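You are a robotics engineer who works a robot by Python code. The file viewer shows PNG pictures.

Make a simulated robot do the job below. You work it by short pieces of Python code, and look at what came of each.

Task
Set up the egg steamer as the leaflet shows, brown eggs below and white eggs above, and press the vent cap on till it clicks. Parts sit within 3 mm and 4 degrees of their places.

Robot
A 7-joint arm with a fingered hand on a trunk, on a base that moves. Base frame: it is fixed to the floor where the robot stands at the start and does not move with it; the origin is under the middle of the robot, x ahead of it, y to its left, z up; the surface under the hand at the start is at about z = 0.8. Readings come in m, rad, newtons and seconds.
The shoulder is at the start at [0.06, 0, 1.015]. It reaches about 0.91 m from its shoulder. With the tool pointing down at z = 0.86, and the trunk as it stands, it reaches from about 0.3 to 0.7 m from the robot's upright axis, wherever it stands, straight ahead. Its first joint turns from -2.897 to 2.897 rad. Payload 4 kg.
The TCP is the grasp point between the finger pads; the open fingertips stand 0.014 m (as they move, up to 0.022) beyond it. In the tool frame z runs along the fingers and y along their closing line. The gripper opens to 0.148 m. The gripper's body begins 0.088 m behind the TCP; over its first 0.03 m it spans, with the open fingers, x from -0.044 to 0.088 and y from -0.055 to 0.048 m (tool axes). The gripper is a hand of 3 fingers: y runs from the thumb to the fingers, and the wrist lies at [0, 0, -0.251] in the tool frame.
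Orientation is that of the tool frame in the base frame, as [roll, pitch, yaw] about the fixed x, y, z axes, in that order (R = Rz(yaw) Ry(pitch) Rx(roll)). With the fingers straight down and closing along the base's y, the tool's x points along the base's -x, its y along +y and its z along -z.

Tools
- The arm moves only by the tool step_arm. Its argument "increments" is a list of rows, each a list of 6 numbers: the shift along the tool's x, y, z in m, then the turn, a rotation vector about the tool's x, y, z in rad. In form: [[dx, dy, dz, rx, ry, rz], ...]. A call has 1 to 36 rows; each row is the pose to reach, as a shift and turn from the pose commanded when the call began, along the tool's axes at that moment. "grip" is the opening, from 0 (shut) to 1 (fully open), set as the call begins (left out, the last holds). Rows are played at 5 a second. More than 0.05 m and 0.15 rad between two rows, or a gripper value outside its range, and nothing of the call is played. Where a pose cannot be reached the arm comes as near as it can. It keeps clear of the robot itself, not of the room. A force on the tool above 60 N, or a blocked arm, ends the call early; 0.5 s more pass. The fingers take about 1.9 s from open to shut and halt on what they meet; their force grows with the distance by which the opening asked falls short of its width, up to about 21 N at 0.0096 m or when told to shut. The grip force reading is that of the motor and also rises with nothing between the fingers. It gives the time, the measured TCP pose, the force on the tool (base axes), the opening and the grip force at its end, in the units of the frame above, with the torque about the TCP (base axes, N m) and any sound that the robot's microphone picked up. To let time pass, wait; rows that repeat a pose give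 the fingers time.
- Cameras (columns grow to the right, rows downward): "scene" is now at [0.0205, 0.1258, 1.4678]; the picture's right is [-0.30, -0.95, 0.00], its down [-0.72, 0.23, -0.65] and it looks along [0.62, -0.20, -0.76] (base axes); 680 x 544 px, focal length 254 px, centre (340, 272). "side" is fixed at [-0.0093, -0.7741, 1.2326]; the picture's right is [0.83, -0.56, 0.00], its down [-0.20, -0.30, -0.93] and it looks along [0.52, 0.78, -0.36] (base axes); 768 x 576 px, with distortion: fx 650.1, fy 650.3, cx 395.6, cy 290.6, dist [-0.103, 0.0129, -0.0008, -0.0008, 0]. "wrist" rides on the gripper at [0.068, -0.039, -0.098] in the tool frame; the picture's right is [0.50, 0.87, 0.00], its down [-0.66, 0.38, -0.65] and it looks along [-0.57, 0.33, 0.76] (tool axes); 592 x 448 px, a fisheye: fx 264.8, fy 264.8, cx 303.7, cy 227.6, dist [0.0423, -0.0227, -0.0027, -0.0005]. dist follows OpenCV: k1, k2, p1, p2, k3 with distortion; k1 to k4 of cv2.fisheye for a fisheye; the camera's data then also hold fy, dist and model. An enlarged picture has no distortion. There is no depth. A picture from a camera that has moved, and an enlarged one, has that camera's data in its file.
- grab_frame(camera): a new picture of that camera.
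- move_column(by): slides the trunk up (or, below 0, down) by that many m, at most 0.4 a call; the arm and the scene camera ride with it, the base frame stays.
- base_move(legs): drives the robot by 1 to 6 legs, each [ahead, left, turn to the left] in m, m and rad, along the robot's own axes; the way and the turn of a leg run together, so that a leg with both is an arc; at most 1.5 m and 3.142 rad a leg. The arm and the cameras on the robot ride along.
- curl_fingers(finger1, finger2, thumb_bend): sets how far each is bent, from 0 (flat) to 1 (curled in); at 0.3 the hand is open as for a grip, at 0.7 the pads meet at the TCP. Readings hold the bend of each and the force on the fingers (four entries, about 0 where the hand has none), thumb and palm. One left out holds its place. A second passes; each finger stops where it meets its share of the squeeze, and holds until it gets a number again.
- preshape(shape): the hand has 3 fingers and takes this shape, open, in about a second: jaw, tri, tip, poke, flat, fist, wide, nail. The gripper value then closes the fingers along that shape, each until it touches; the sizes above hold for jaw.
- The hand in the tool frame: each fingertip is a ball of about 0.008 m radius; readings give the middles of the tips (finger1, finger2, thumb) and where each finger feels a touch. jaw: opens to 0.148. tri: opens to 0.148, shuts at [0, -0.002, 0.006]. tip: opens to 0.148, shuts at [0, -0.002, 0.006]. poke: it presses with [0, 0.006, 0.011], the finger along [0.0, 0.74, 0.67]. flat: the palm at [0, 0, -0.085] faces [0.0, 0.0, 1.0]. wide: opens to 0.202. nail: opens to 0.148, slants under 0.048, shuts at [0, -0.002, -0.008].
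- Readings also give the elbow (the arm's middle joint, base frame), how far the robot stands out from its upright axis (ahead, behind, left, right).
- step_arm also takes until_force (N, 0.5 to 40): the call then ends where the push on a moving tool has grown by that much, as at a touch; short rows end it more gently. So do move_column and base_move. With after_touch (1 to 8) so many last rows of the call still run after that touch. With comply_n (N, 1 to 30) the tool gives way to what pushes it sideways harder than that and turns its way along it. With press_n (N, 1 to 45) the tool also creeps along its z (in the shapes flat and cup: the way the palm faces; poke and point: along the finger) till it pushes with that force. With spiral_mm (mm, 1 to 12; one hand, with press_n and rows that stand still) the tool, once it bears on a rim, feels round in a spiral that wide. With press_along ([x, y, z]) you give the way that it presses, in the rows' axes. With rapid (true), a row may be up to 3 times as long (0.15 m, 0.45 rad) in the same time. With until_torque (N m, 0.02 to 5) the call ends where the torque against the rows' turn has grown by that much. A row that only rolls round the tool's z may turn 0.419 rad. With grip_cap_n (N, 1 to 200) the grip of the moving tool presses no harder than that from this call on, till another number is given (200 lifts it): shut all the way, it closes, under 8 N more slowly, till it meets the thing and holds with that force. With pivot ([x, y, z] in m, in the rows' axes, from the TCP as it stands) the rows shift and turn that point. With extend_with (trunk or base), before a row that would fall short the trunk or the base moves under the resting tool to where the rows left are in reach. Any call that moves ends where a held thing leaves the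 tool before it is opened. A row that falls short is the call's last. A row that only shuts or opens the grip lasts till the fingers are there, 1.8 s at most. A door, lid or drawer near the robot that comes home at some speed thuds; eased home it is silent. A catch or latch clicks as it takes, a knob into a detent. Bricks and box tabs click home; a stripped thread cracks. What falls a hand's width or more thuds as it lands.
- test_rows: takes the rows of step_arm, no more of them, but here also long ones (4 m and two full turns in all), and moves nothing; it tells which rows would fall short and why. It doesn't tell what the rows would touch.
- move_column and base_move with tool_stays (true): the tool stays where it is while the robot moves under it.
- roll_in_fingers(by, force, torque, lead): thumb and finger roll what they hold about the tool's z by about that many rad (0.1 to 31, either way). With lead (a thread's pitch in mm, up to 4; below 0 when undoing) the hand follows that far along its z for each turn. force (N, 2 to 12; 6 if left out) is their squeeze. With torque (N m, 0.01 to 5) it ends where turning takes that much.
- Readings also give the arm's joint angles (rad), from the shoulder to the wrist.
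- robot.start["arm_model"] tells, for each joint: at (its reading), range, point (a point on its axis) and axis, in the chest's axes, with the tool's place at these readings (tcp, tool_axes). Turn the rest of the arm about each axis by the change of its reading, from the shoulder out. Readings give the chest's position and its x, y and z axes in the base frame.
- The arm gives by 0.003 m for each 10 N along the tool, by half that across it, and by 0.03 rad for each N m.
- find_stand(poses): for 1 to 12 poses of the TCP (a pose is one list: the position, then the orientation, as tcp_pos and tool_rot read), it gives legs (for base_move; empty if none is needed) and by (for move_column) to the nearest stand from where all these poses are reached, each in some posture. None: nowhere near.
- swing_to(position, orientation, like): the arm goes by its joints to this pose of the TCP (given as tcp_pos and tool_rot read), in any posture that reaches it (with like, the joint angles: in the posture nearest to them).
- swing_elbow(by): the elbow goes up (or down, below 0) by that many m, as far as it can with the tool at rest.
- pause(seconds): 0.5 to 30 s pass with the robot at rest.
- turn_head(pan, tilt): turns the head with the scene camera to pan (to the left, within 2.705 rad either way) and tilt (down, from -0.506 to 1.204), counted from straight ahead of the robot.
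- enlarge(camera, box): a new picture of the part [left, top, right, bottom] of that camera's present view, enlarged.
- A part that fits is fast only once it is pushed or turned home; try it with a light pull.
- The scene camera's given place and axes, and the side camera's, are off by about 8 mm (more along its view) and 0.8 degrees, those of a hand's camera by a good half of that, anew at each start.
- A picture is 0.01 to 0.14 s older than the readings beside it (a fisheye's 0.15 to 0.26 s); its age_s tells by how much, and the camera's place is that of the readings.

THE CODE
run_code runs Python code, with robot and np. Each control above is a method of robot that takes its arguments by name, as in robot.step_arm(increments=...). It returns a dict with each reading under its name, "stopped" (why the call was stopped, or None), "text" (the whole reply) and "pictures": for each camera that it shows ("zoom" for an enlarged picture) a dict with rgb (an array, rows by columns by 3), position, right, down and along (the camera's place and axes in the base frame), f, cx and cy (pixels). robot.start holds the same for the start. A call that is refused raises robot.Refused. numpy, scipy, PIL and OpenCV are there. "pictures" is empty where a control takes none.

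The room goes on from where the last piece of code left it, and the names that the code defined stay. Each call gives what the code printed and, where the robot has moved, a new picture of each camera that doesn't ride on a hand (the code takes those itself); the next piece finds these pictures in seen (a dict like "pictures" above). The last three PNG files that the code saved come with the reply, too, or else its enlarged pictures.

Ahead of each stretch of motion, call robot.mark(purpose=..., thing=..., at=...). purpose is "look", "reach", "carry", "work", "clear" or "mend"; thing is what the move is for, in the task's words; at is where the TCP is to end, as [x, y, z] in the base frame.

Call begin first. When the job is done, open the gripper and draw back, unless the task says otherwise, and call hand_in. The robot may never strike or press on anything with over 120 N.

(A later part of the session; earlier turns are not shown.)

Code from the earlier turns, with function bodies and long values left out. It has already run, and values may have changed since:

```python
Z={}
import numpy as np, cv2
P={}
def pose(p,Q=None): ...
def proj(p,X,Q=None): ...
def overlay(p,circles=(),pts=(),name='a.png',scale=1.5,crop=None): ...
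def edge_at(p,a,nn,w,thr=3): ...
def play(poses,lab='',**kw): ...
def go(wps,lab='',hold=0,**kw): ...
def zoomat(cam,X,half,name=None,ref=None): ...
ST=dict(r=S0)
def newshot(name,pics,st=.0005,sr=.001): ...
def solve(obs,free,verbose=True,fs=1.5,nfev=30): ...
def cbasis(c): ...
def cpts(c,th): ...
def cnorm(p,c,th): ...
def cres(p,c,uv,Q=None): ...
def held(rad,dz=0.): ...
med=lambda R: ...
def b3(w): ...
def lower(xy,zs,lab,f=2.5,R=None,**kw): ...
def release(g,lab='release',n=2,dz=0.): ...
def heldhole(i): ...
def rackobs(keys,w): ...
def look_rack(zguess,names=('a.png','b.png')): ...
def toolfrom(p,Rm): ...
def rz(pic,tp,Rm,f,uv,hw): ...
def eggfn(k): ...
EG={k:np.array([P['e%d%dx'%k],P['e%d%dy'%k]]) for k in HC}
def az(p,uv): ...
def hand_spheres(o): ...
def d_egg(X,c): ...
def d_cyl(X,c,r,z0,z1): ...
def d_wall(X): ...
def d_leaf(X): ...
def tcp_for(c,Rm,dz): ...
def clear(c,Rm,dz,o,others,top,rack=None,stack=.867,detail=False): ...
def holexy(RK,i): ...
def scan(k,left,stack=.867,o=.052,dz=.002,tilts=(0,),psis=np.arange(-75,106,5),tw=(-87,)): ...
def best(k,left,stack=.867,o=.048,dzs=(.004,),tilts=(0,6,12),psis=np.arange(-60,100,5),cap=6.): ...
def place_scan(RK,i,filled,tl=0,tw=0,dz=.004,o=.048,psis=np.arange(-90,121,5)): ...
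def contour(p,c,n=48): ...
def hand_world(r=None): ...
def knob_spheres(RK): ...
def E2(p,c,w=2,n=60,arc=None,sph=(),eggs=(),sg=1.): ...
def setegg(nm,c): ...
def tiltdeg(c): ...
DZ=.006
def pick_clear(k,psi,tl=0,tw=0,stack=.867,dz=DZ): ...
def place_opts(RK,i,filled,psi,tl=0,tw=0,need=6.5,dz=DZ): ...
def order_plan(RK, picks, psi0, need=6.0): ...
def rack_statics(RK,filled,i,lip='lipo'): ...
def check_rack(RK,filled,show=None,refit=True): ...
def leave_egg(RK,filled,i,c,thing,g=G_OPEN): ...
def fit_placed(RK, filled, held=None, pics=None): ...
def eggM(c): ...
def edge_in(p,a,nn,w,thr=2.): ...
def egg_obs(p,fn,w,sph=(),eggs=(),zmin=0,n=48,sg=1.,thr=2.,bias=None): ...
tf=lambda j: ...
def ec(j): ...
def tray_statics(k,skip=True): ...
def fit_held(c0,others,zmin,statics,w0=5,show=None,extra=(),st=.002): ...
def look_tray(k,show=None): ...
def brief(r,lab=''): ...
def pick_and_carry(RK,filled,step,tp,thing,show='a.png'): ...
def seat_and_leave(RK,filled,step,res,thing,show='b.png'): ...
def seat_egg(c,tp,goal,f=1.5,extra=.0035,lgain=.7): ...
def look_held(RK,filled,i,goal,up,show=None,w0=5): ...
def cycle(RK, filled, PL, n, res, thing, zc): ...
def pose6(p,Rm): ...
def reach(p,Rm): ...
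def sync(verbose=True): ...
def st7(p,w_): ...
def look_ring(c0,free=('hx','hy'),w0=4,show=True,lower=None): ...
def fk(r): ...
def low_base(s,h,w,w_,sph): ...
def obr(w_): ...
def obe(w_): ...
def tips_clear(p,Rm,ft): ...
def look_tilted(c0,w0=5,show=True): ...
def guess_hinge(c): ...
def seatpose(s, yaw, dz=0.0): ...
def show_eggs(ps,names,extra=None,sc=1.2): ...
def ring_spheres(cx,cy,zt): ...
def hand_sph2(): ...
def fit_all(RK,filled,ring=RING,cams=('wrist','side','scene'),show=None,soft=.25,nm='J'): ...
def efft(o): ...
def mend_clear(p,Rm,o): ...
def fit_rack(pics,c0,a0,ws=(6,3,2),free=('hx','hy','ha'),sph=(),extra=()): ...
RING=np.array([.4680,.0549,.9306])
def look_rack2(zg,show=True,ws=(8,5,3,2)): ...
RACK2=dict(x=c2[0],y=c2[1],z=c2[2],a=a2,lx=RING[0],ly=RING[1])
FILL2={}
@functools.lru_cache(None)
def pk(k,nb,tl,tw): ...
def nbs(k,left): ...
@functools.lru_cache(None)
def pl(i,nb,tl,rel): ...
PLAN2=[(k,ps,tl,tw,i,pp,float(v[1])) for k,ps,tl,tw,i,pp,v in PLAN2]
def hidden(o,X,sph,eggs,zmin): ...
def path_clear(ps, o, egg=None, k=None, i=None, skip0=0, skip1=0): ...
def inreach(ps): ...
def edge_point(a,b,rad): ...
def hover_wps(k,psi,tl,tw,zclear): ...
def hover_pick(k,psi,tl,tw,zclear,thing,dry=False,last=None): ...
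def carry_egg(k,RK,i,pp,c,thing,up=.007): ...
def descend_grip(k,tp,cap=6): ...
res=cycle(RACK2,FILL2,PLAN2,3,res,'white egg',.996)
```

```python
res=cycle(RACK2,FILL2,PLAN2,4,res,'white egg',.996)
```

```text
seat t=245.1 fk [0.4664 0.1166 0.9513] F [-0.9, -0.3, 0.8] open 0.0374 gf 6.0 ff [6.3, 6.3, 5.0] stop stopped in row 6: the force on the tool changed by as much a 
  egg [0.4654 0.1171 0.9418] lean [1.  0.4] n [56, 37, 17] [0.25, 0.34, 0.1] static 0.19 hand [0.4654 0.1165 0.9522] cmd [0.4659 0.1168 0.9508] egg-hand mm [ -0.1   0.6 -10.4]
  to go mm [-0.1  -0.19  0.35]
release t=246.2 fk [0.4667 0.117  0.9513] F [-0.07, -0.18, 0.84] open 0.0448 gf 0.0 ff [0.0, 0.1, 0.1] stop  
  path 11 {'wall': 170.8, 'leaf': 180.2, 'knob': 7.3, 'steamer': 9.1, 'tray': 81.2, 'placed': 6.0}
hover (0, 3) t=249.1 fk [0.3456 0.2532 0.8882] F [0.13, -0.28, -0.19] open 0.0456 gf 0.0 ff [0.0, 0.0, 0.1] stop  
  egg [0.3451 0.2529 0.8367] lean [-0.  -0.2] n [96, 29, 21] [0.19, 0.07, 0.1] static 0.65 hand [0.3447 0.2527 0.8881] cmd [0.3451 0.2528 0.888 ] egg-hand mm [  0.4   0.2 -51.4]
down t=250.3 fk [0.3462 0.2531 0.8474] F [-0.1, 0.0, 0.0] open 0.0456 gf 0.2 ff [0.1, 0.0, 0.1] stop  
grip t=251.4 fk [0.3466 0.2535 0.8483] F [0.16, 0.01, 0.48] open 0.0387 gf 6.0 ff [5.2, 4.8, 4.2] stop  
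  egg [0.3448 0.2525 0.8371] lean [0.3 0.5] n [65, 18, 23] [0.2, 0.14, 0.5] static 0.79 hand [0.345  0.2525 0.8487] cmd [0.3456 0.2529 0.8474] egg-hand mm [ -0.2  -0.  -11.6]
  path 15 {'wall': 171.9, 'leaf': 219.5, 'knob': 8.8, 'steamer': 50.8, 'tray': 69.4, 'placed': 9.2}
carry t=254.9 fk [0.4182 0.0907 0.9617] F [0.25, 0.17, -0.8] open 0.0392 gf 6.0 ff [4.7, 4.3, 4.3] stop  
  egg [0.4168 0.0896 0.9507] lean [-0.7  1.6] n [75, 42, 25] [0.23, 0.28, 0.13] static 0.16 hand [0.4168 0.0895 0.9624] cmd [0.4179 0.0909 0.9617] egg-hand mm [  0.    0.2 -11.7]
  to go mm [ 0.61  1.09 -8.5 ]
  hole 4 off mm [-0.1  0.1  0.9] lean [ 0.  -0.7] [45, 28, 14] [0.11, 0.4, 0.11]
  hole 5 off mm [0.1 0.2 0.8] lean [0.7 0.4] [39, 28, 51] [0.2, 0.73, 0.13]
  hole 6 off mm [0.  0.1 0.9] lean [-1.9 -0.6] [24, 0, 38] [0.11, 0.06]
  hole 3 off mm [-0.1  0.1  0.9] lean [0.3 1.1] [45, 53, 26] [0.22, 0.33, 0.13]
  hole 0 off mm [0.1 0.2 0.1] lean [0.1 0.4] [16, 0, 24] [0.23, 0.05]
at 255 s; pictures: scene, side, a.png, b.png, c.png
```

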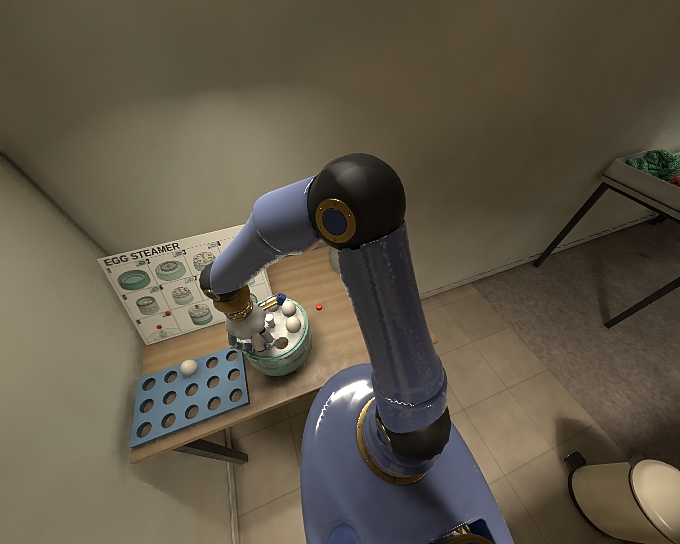

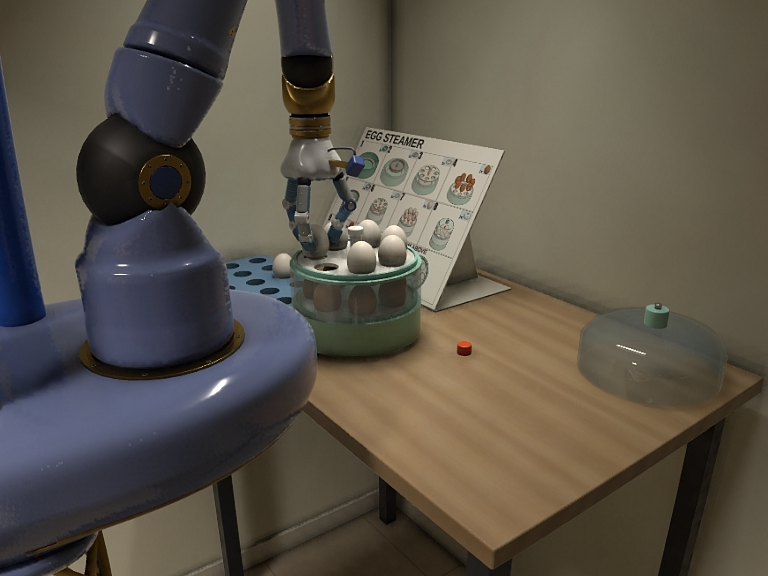

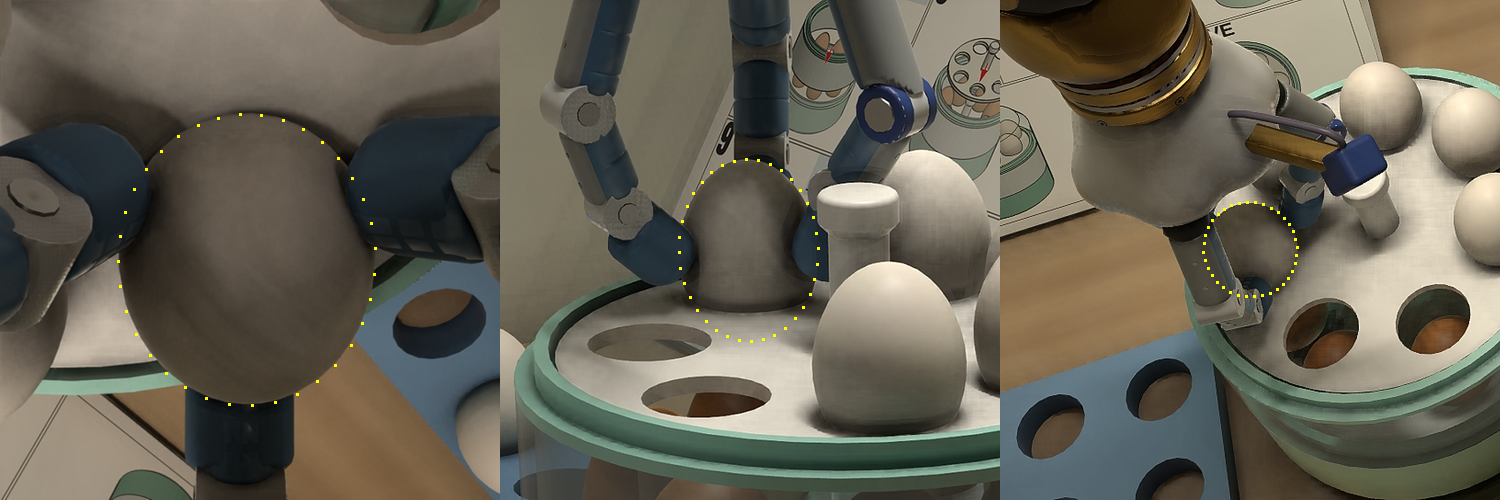

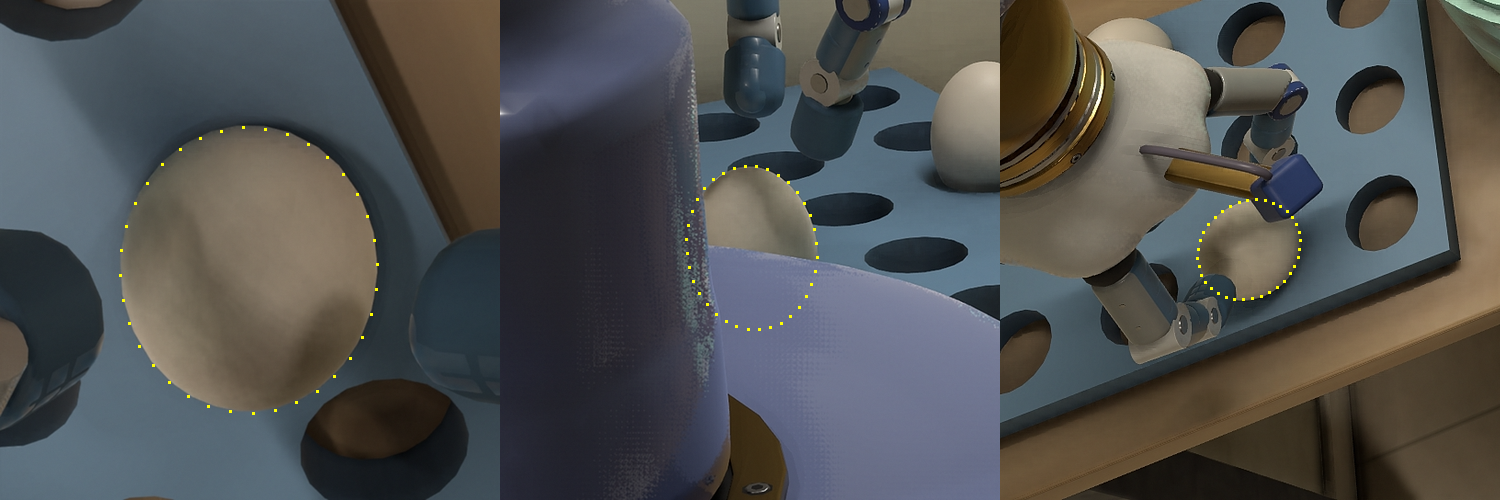

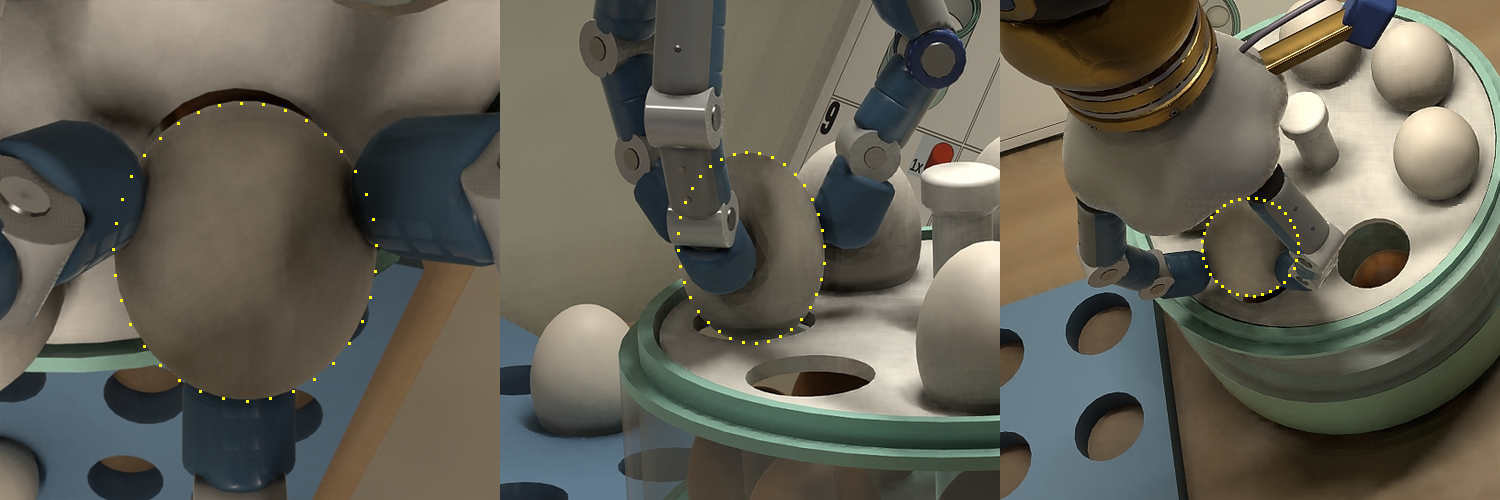

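```python
print(pick_clear((2,2),76,stack=.931))
res=cycle(RACK2,FILL2,PLAN2,5,res,'white egg',.996)
```

```text
{'wall': np.float64(103.5), 'leaf': np.float64(107.9), 'top': np.float64(15.0), 'steamer': np.float64(61.4)}
seat t=256.7 fk [0.4185 0.0911 0.9532] F [-0.5, 0.4, 0.3] open 0.0394 gf 5.9 ff [5.2, 4.7, 4.5] stop stopped in row 6: the force on the tool changed by as much a 
  egg [0.4173 0.0907 0.9422] lean [0.2 1. ] n [49, 33, 18] [0.14, 0.12, 0.2] static 0.22 hand [0.4172 0.0906 0.9539] cmd [0.4182 0.0908 0.9527] egg-hand mm [  0.1   0.1 -11.7]
  to go mm [ 0.08  0.   -0.01]
release t=258.0 fk [0.4189 0.0911 0.9538] F [-0.09, -0.02, -0.14] open 0.0459 gf 0.1 ff [0.1, 0.1, 0.1] stop  
  path 12 {'wall': 105.9, 'leaf': 132.7, 'knob': 5.7, 'steamer': 10.4, 'placed': 7.5}
hover (2, 2) t=261.0 fk [0.4625 0.3188 0.8881] F [0.07, 0.06, -0.04] open 0.047 gf 0.1 ff [0.1, 0.0, 0.0] stop  
  egg [0.461  0.3173 0.8369] lean [ 0.1 -0.1] n [96, 52, 33] [0.21, 0.2, 0.08] static 0.62 hand [0.4613 0.3179 0.888 ] cmd [0.4611 0.3176 0.888 ] egg-hand mm [ -0.3  -0.6 -51.1]
down t=262.2 fk [0.462  0.3183 0.8478] F [0.6, 0.7, -0.3] open 0.047 gf 0.1 ff [0.0, 0.0, 0.1] stop  
grip t=263.5 fk [0.4613 0.3179 0.8473] F [-0.18, 0.02, 0.45] open 0.039 gf 6.2 ff [5.3, 5.2, 3.7] stop  
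  egg [0.4615 0.3181 0.8366] lean [0.8 0.2] n [69, 28, 22] [0.18, 0.22, 0.08] static 0.66 hand [0.4613 0.3176 0.8481] cmd [0.4615 0.3175 0.8475] egg-hand mm [  0.2   0.5 -11.4]
  path 16 {'wall': 107.2, 'leaf': 117.0, 'knob': 7.0, 'steamer': 52.1, 'placed': 6.9}
carry t=267.5 fk [0.4089 0.0371 0.962 ] F [0.14, 0.14, -0.64] open 0.0388 gf 5.8 ff [4.7, 4.1, 4.0] stop  
  egg [0.408  0.0374 0.9501] lean [-0.6 -1.1] n [33, 50, 35] [1.23, 0.16, 0.11] static 0.44 hand [0.4081 0.0367 0.9619] cmd [0.4083 0.0365 0.9615] egg-hand mm [ -0.1   0.7 -11.8]
  to go mm [ 0.09 -0.45 -7.86]
  hole 4 off mm [ 0.1 -0.2  1.3] lean [-3.8 -4.2] [45, 29, 55] [0.38, 0.62, 0.66]
  hole 5 off mm [-0.  -0.2  0.9] lean [ 0.1 -0.6] [39, 0, 49] [0.18, 0.29]
  hole 6 off mm [ 0.  -0.3  0.8] lean [-2.1  0. ] [22, 13, 34] [0.34, 0.07, 0.09]
  hole 3 off mm [-0.  -0.1  0.9] lean [-0.1  0.8] [45, 22, 52] [0.17, 0.62, 1.28]
  hole 0 off mm [0.9 0.  0.1] lean [-3.  -0.2] [12, 31, 13] [0.45, 0.4, 0.24]
  hole 1 off mm [ 0.8 -0.  -0. ] lean [ 0.9 -0.8] [10, 21, 41] [2.84, 0.12, 0.14]
at 268 s; pictures: scene, side, a.png, b.png, c.png
```

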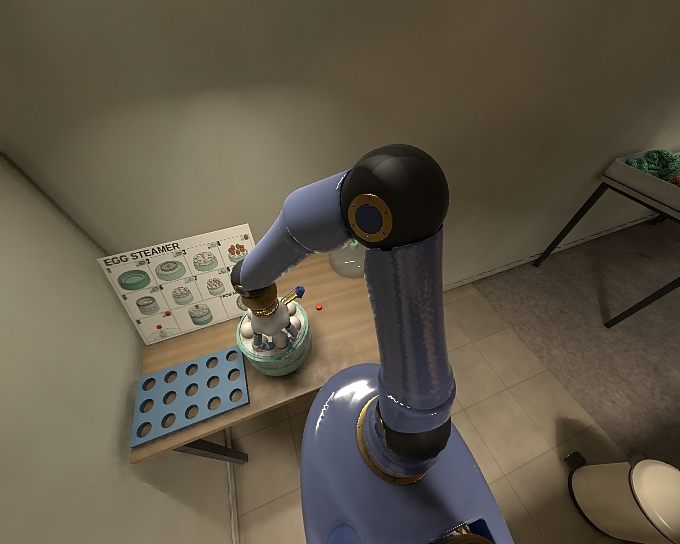

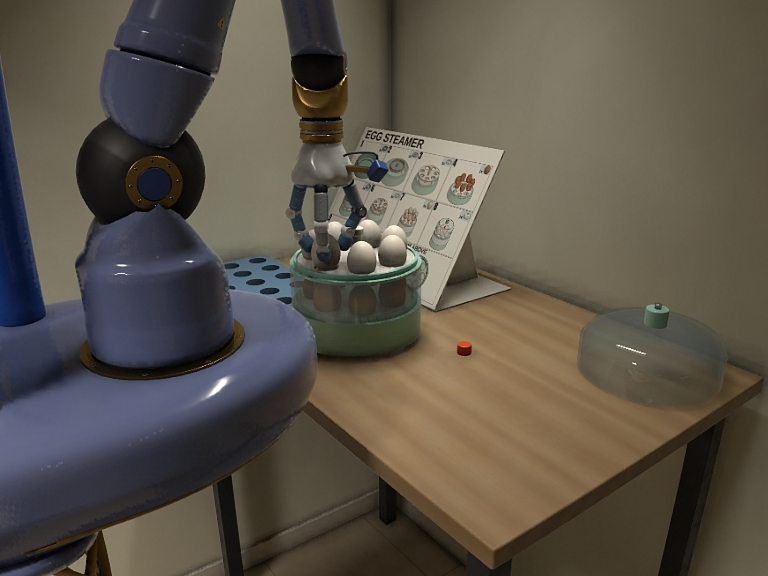

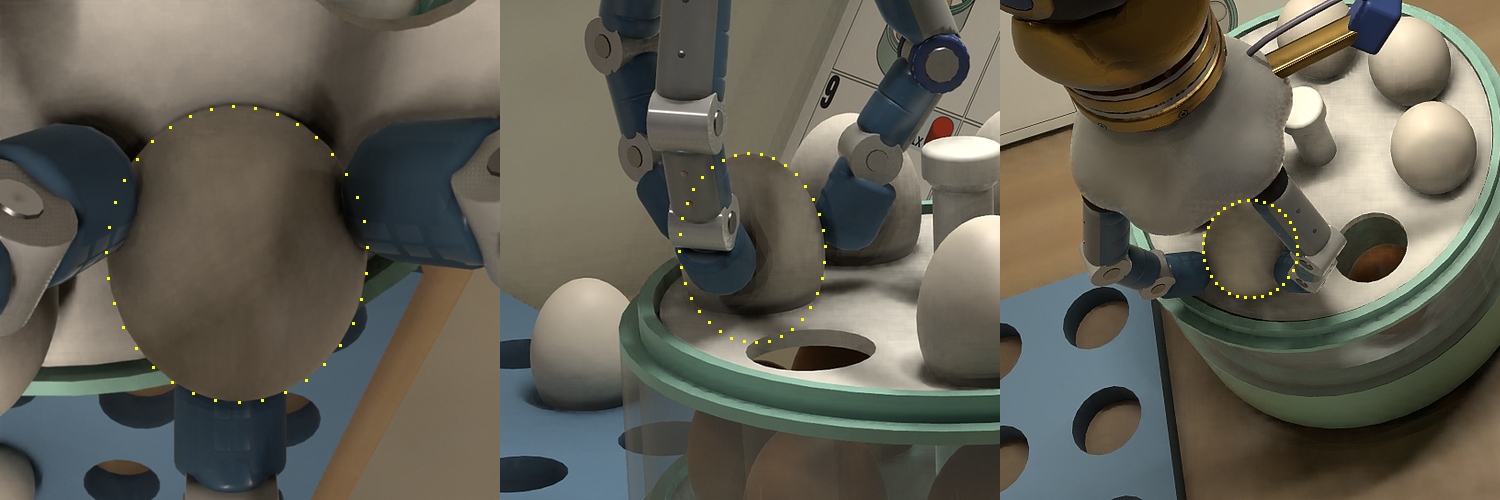

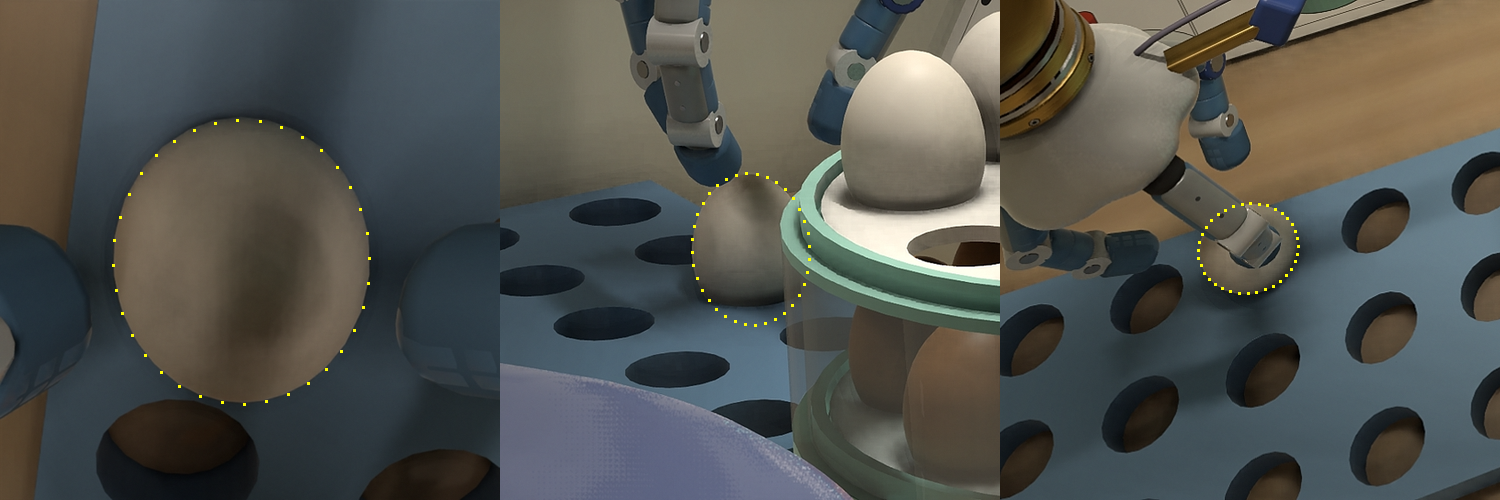

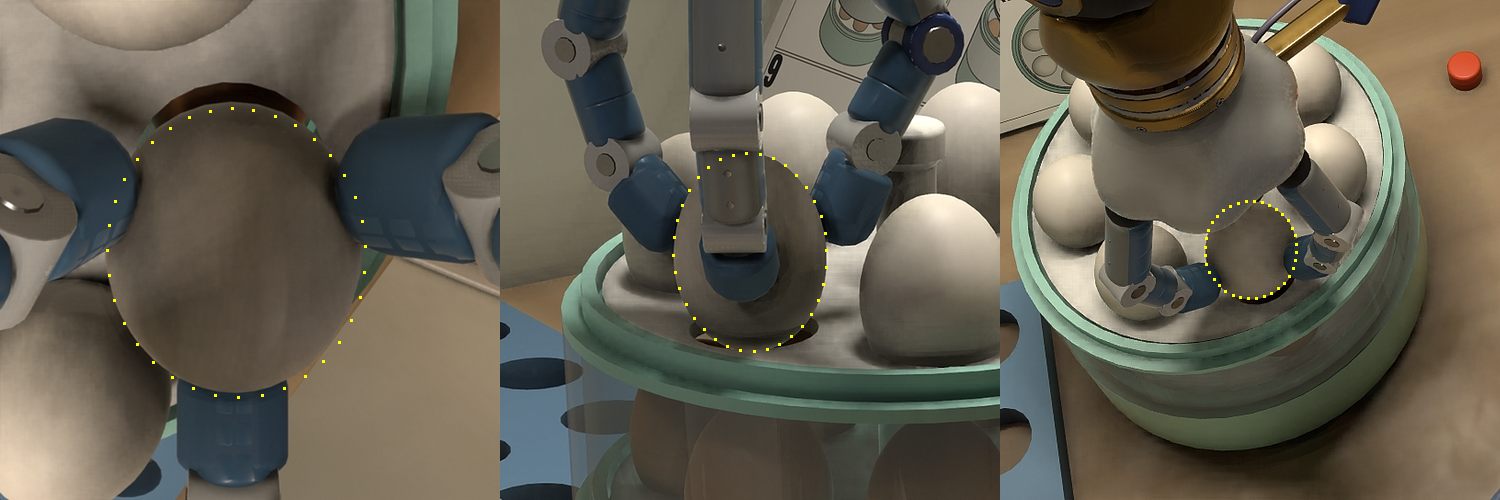

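```python
for j in FILL2: FILL2[j]=np.array([*holexy(RACK2,j),RACK2['z']+.0147,0,0])
def rack_statics(RK,filled,i,lip='lipo'):
    def f(w,w_,sph,al):
        k=1.7 if w_>3 else 1.
        L=[egg_obs(w,lambda Q,j=j:list(filled[j]),w_*k,sph,[e for e in al if np.linalg.norm(np.array(e[:3])-filled[j][:3])>.01],RK['z']+.004,n=36,sg=.7) for j in filled]
        if w_<3:
            zl=RK['z']+.003; L+=[E2(w,lambda Q:(RK['lx'],RK['ly'],zl,P['rlo']),w_,90,sph=sph,eggs=al,sg=1.)]
        return L
    return f
goal=res[2]
for it in range(2):
    c,tp=look_held(RACK2,FILL2,2,goal,.007,'a.png'); print('  to go mm',np.round((goal-c[:3])*1000,2),np.round([P['wl_%d'%j]*1000 for j in range(6)],2))
overlay(Z['wl'],[(RING[0],RING[1],RING[2],P['rlo'])],pts=np.concatenate([contour(Z['wl'],v,30)[1] for v in list(FILL2.values())+[c]]),name='b.png',scale=2);
```

```text
egg [0.4078 0.0372 0.9502] lean [-0.2 -0.1] n [74, 51, 36] [0.21, 0.19, 0.08] static 0.31 hand [0.4072 0.0367 0.9623] cmd [0.4083 0.0365 0.9615] egg-hand mm [  0.6   0.5 -12.1]
  to go mm [ 0.21 -0.25 -7.95] [-3.02  1.1   1.06  0.51 -0.18 -0.31]
  egg [0.4078 0.0372 0.9501] lean [-0.2 -0.1] n [74, 51, 37] [0.21, 0.18, 0.11] static 0.33 hand [0.4072 0.0367 0.9623] cmd [0.4083 0.0365 0.9615] egg-hand mm [  0.6   0.5 -12.1]
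  to go mm [ 0.2  -0.25 -7.95] [-3.02  1.1   1.06  0.5  -0.18 -0.34]
at 268 s; pictures: a.png, b.png
```

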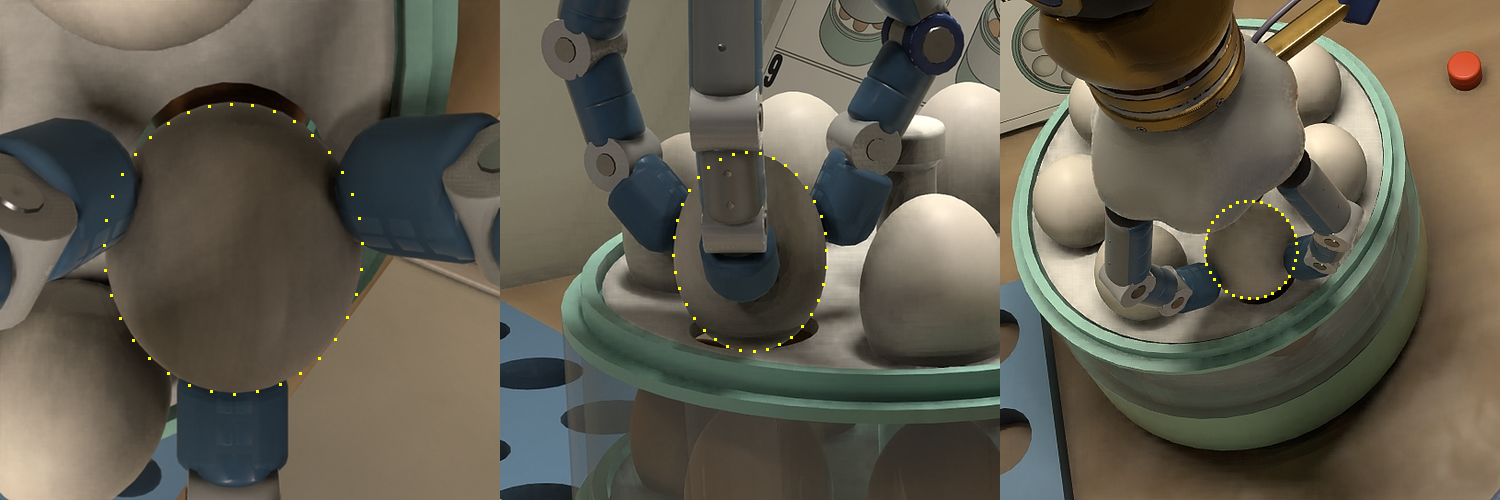

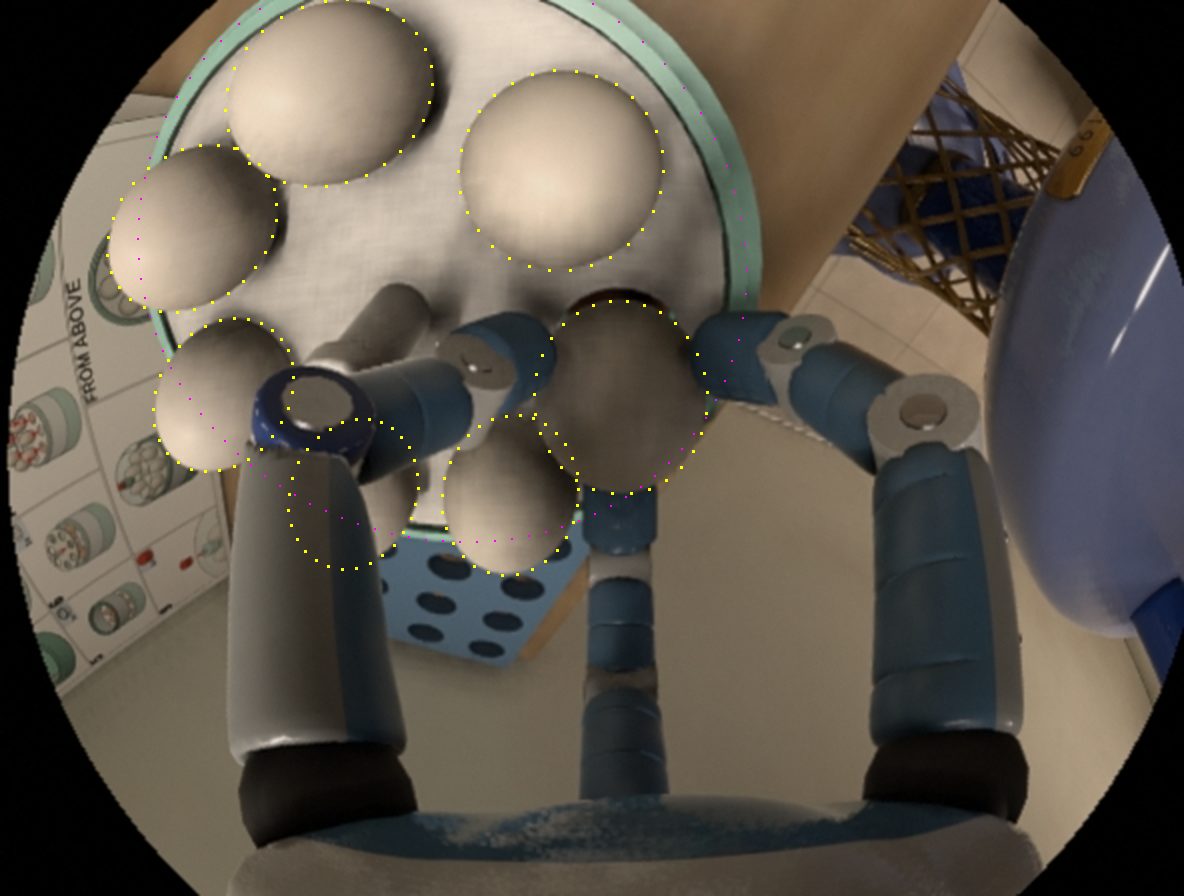

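```python
ok=seat_and_leave(RACK2,FILL2,PLAN2[6],(c,tp,goal),'white egg',show='a.png'); print(ok)
s=zoomat('side',[.749,-.289,.85],.13,'b.png'); h=zoomat('scene',[.749,-.289,.85],.15,'c.png')
print({k:round(v,4) for k,v in P.items() if k[0] in 'dk' and len(k)<6})
```

```text
seat t=269.3 fk [0.4087 0.0372 0.9543] F [0.0, -0.1, -0.1] open 0.0392 gf 6.0 ff [5.2, 4.7, 4.3] stop stopped in row 6: the force on the tool changed by as much a 
  egg [0.408  0.0369 0.9425] lean [-0.3 -0.5] n [60, 41, 24] [0.2, 0.13, 0.12] static 0.26 hand [0.4074 0.0365 0.9544] cmd [0.4081 0.0364 0.9538] egg-hand mm [  0.6   0.4 -11.9]
  to go mm [ 0.01  0.05 -0.28]
release t=270.5 fk [0.4087 0.0372 0.9543] F [0.0, -0.08, 0.06] open 0.046 gf 0.1 ff [0.0, 0.0, 0.1] stop  
True
{'kx': 0.5648, 'ky': -0.0969, 'd0r': 0.0785, 'd0z': -0.0171, 'dw': 0.008, 'k1': 0.0411, 'k2': 0.0}
at 271 s; pictures: scene, side, a.png, b.png, c.png
```

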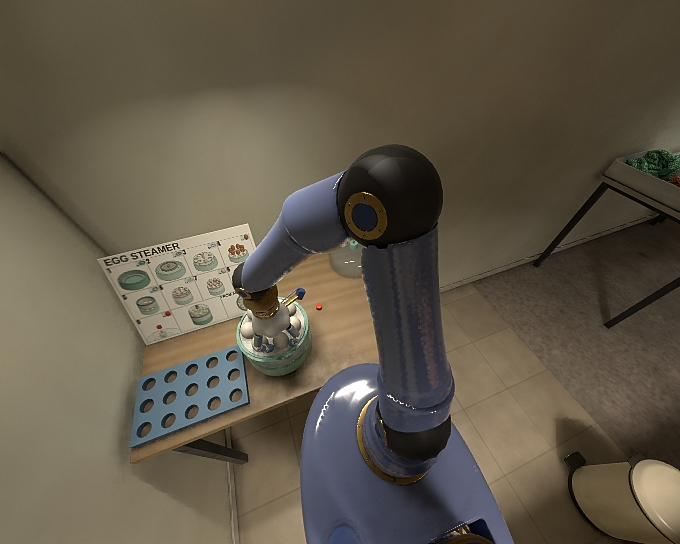

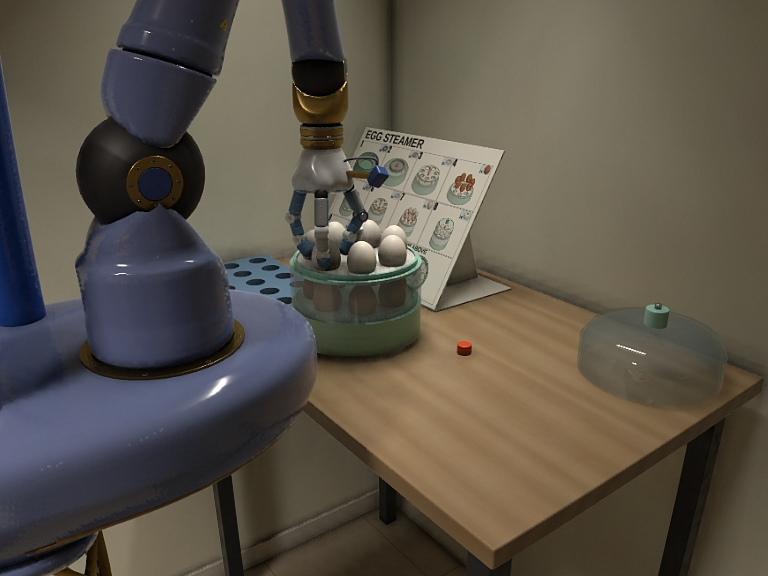

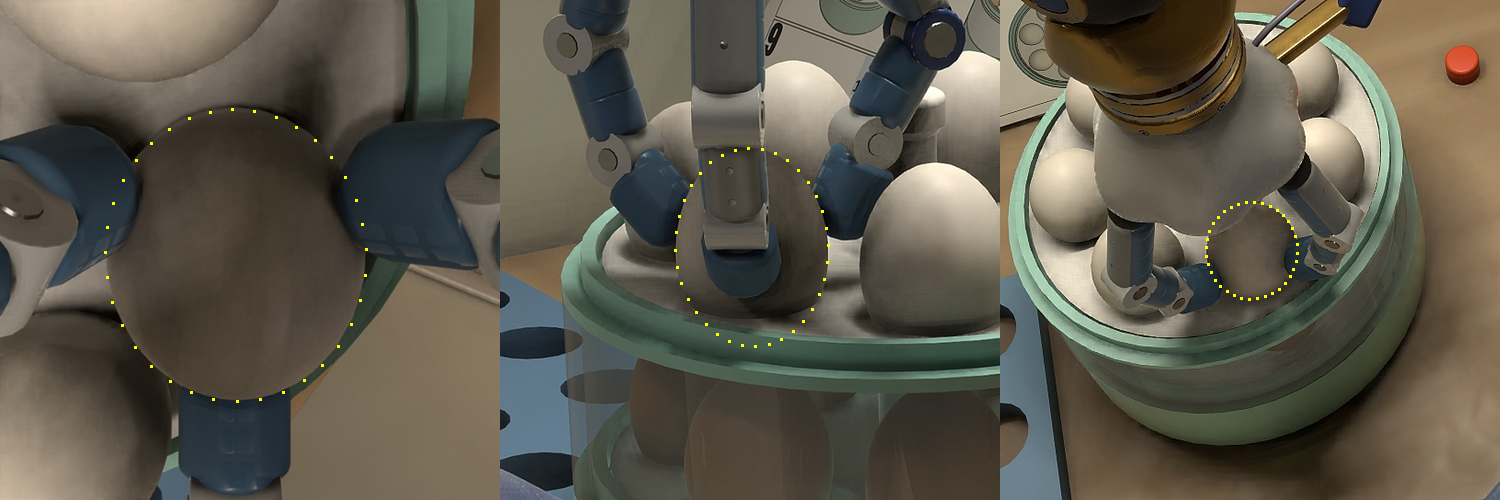

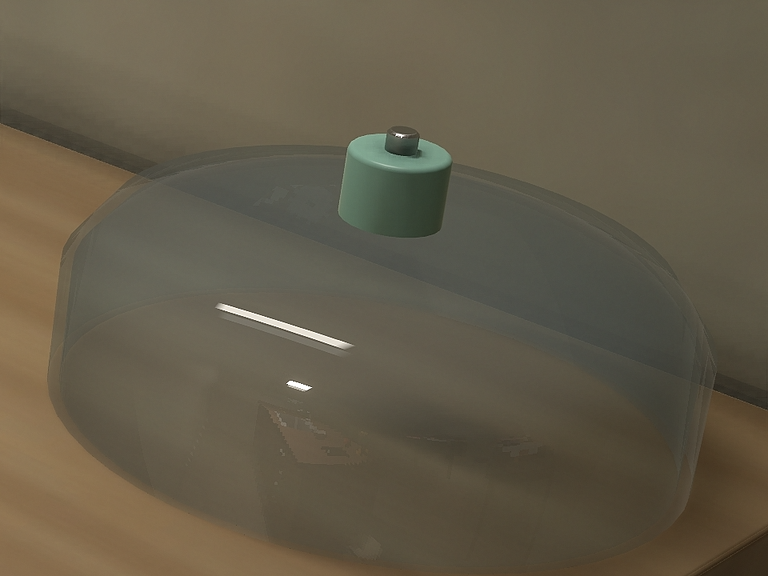

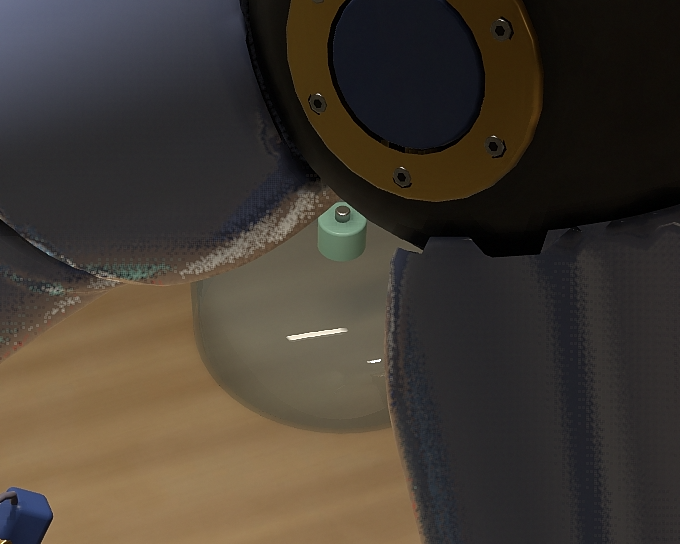

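```python
sk=zoomat('side',[.749,-.289,.888],.03,'a.png'); hk=zoomat('scene',[.749,-.289,.888],.03,'b.png')
sc_=zoomat('side',[.5648,-.0969,.81],.02,'c.png')
```

```text
at 271 s; pictures: a.png, b.png, c.png
```

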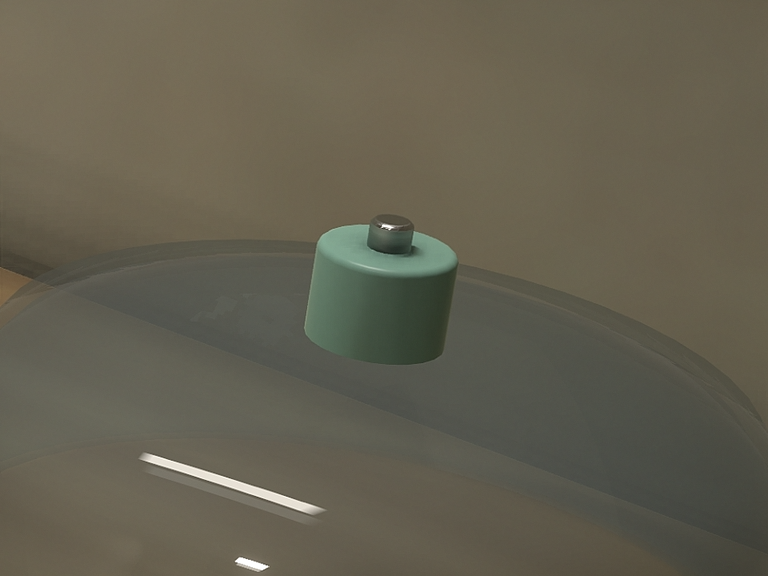

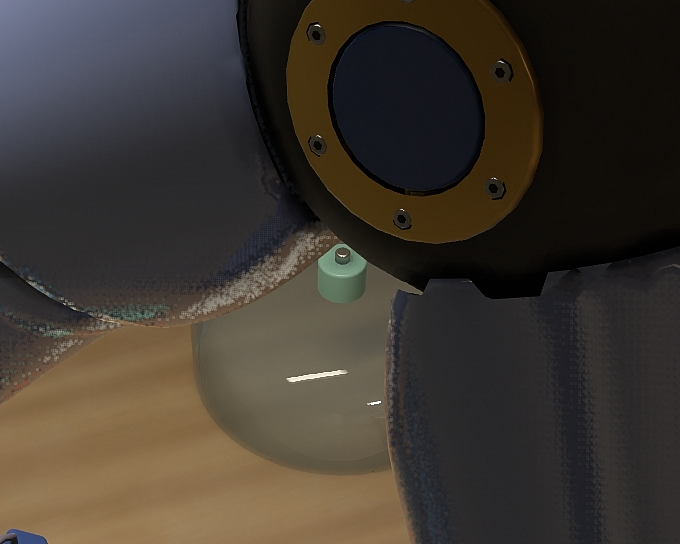

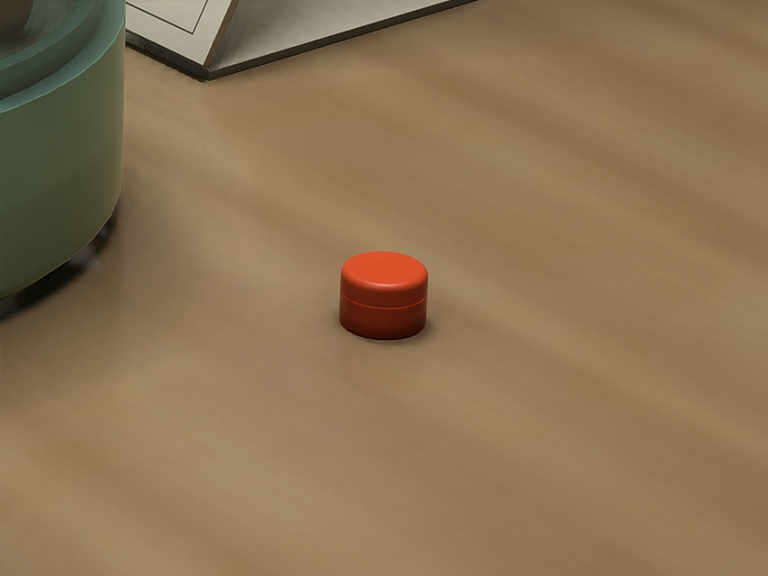

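```python
AA=np.linspace(0,2*np.pi,72,endpoint=False); CS=np.c_[np.cos(AA),np.sin(AA)]
def rev(prof,pre='h'):
    def f(Q):
        c=(Q[pre+'x'],Q[pre+'y'],Q[pre+'z'],0,Q[pre+'sx'],Q[pre+'sy']); Bs=cbasis(c)
        return np.concatenate([np.c_[CS*r_,np.full(len(CS),z_)] for r_,z_ in prof(Q)])@Bs+np.array(c[:3])
    return f
def HULL(p,fn,w,step=5,sph=(),eggs=(),keep=None,sg=1.,thr=2.,inner=True):
    X=fn(P); uv=proj(p,X); hi=cv2.convexHull(uv.astype(np.float32),returnPoints=False).ravel(); a=uv[hi]; b=np.roll(a,-1,0); L=np.linalg.norm(b-a,axis=1); cum=np.r_[0,np.cumsum(L)]
    s=np.arange(0,cum[-1],step); j=np.searchsorted(cum,s,'right')-1; t=((s-cum[j])/L[j])[:,None]; i0,i1=hi[j],np.roll(hi,-1)[j]
    q=a[j]*(1-t)+b[j]*t; d=(b[j]-a[j])/L[j][:,None]; nn=np.c_[d[:,1],-d[:,0]]; nn*=np.sign(((q-a.mean(0))*nn).sum(1))[:,None]
    X3=X[i0]*(1-t)+X[i1]*t; k=~hidden(pose(p)[0],X3,sph,eggs,0)
    if keep is not None: k&=keep(X3,nn,q)
    U=[];I=[]
    for m in np.nonzero(k)[0]:
        u,_=(edge_in if inner and w<=4.6 else edge_at)(p,q[m:m+1],nn[m:m+1],w,thr)
        if len(u): U.append(u[0]); I.append(m)
    U=np.array(U).reshape(-1,2); I=np.array(I,int); i0,i1,t,N=i0[I],i1[I],t[I],nn[I]
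    def res(Q):
        X=fn(Q); return ((proj(p,X[i0]*(1-t)+X[i1]*t,Q)-U)*N).sum(1)
    return ('f',p,res,U,sg)
def rc(r_,z0,z1,f): return [(r_,z0),(r_,z1-f),(r_-.13*f,z1-.5*f),(r_-.5*f,z1-.13*f),(r_-f,z1)]
KNOB=rev(lambda Q:rc(Q['Kr'],Q['Kz0'],Q['Kz1'],.0015)); PIN=rev(lambda Q:rc(Q['Pr'],Q['Kz1'],Q['Pz'],.0015))
WALL=rev(lambda Q:[(Q['Dr'],0),(Q['Dr'],Q['Dh'])])
P.update(hx=.749,hy=-.289,hz=.801,hsx=0.,hsy=0.,Kr=.016,Kz0=.074,Kz1=.0955,Pr=.005,Pz=.102,Dr=.1012,Dh=.048)
def pin_sph(): 
    X=PIN(P); return np.array([[*X[:72].mean(0),.0055],[*X[-72:].mean(0),.0045]])
def knob_obs(p,w,sph=(),pin=True,extra=None):
    sp=np.r_[sph,pin_sph()] if len(sph) else pin_sph(); top=KNOB(P)[-72:].mean(0)[2]
    ex=extra or (lambda X,n,q:np.ones(len(X),bool))
    L=[HULL(p,KNOB,w,4,sp,keep=ex)]
    if pin: L.append(HULL(p,PIN,w,2.5,sph,keep=lambda X,n,q:(X[:,2]>top+.0015)&ex(X,n,q)))
    return L
sd=zoomat('side',[.749,-.289,.85],.14); shh=newshot('hk',[hk],st=.0005,sr=.0005)
low=lambda X,n,q:(n[:,1]>-.35)
for w_ in(10,6,4,2.5,2):
    O=knob_obs(sk,w_)+knob_obs(hk,max(2,w_*.6),extra=low,pin=False)
    solve(O,['hx','hy','Kr','Kz0','Kz1']+(['Pr','Pz'] if w_<7 else []),w_==2,fs=.7)
for w_ in(8,5,3,2):
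    Ow=[HULL(sd,WALL,w_,6,keep=lambda X,n,q:X[:,2]<.801+.04,thr=1.,inner=False),HULL(hk,WALL,max(2,w_*.6),5,keep=lambda X,n,q:(q[:,1]>335)&(q[:,0]<378),thr=1.,inner=False)]
    R=solve(Ow+O,['hx','hy','Kr','Kz0','Kz1','Pr','Pz','Dr']+shh,w_==2,fs=.7)
print(med(R),[len(x) for x in R])
overlay(sk,pts=np.concatenate([o[3] for o in O[:2]]),name='a.png',scale=1.3); overlay(sd,[(P['hx'],P['hy'],P['hz']+z,P['Dr']) for z in(0,P['Dh'])],pts=Ow[0][3],name='b.png',scale=1.4); overlay(hk,pts=np.r_[Ow[1][3],O[2][3]],name='c.png',scale=1.4)
DOME0=np.array([P['hx'],P['hy'],P['hz']])
```

```text
hx=0.7492(0.2)  hy=-0.2900(0.1)  Kr=0.0158(0.0)  Kz0=0.0729(0.1)  Kz1=0.0967(0.1)  Pr=0.0050(0.1)  Pz=0.1002(0.1)
hx=0.7491(0.1)  hy=-0.2902(0.1)  Kr=0.0158(0.0)  Kz0=0.0730(0.1)  Kz1=0.0967(0.1)  Pr=0.0050(0.1)  Pz=0.1003(0.1)  Dr=0.1012(0.1)  hk_0=-0.0002(0.4)  hk_1=0.0000(0.4)  hk_2=-0.0002(0.4)  hk_3=0.0000(0.4)  hk_4=0.0003(0.4)  hk_5=-0.0000(0.4)
[0.26, 0.11, 0.16, 0.3, 0.15] [148, 54, 111, 24, 32]
at 271 s; pictures: a.png, b.png, c.png
```

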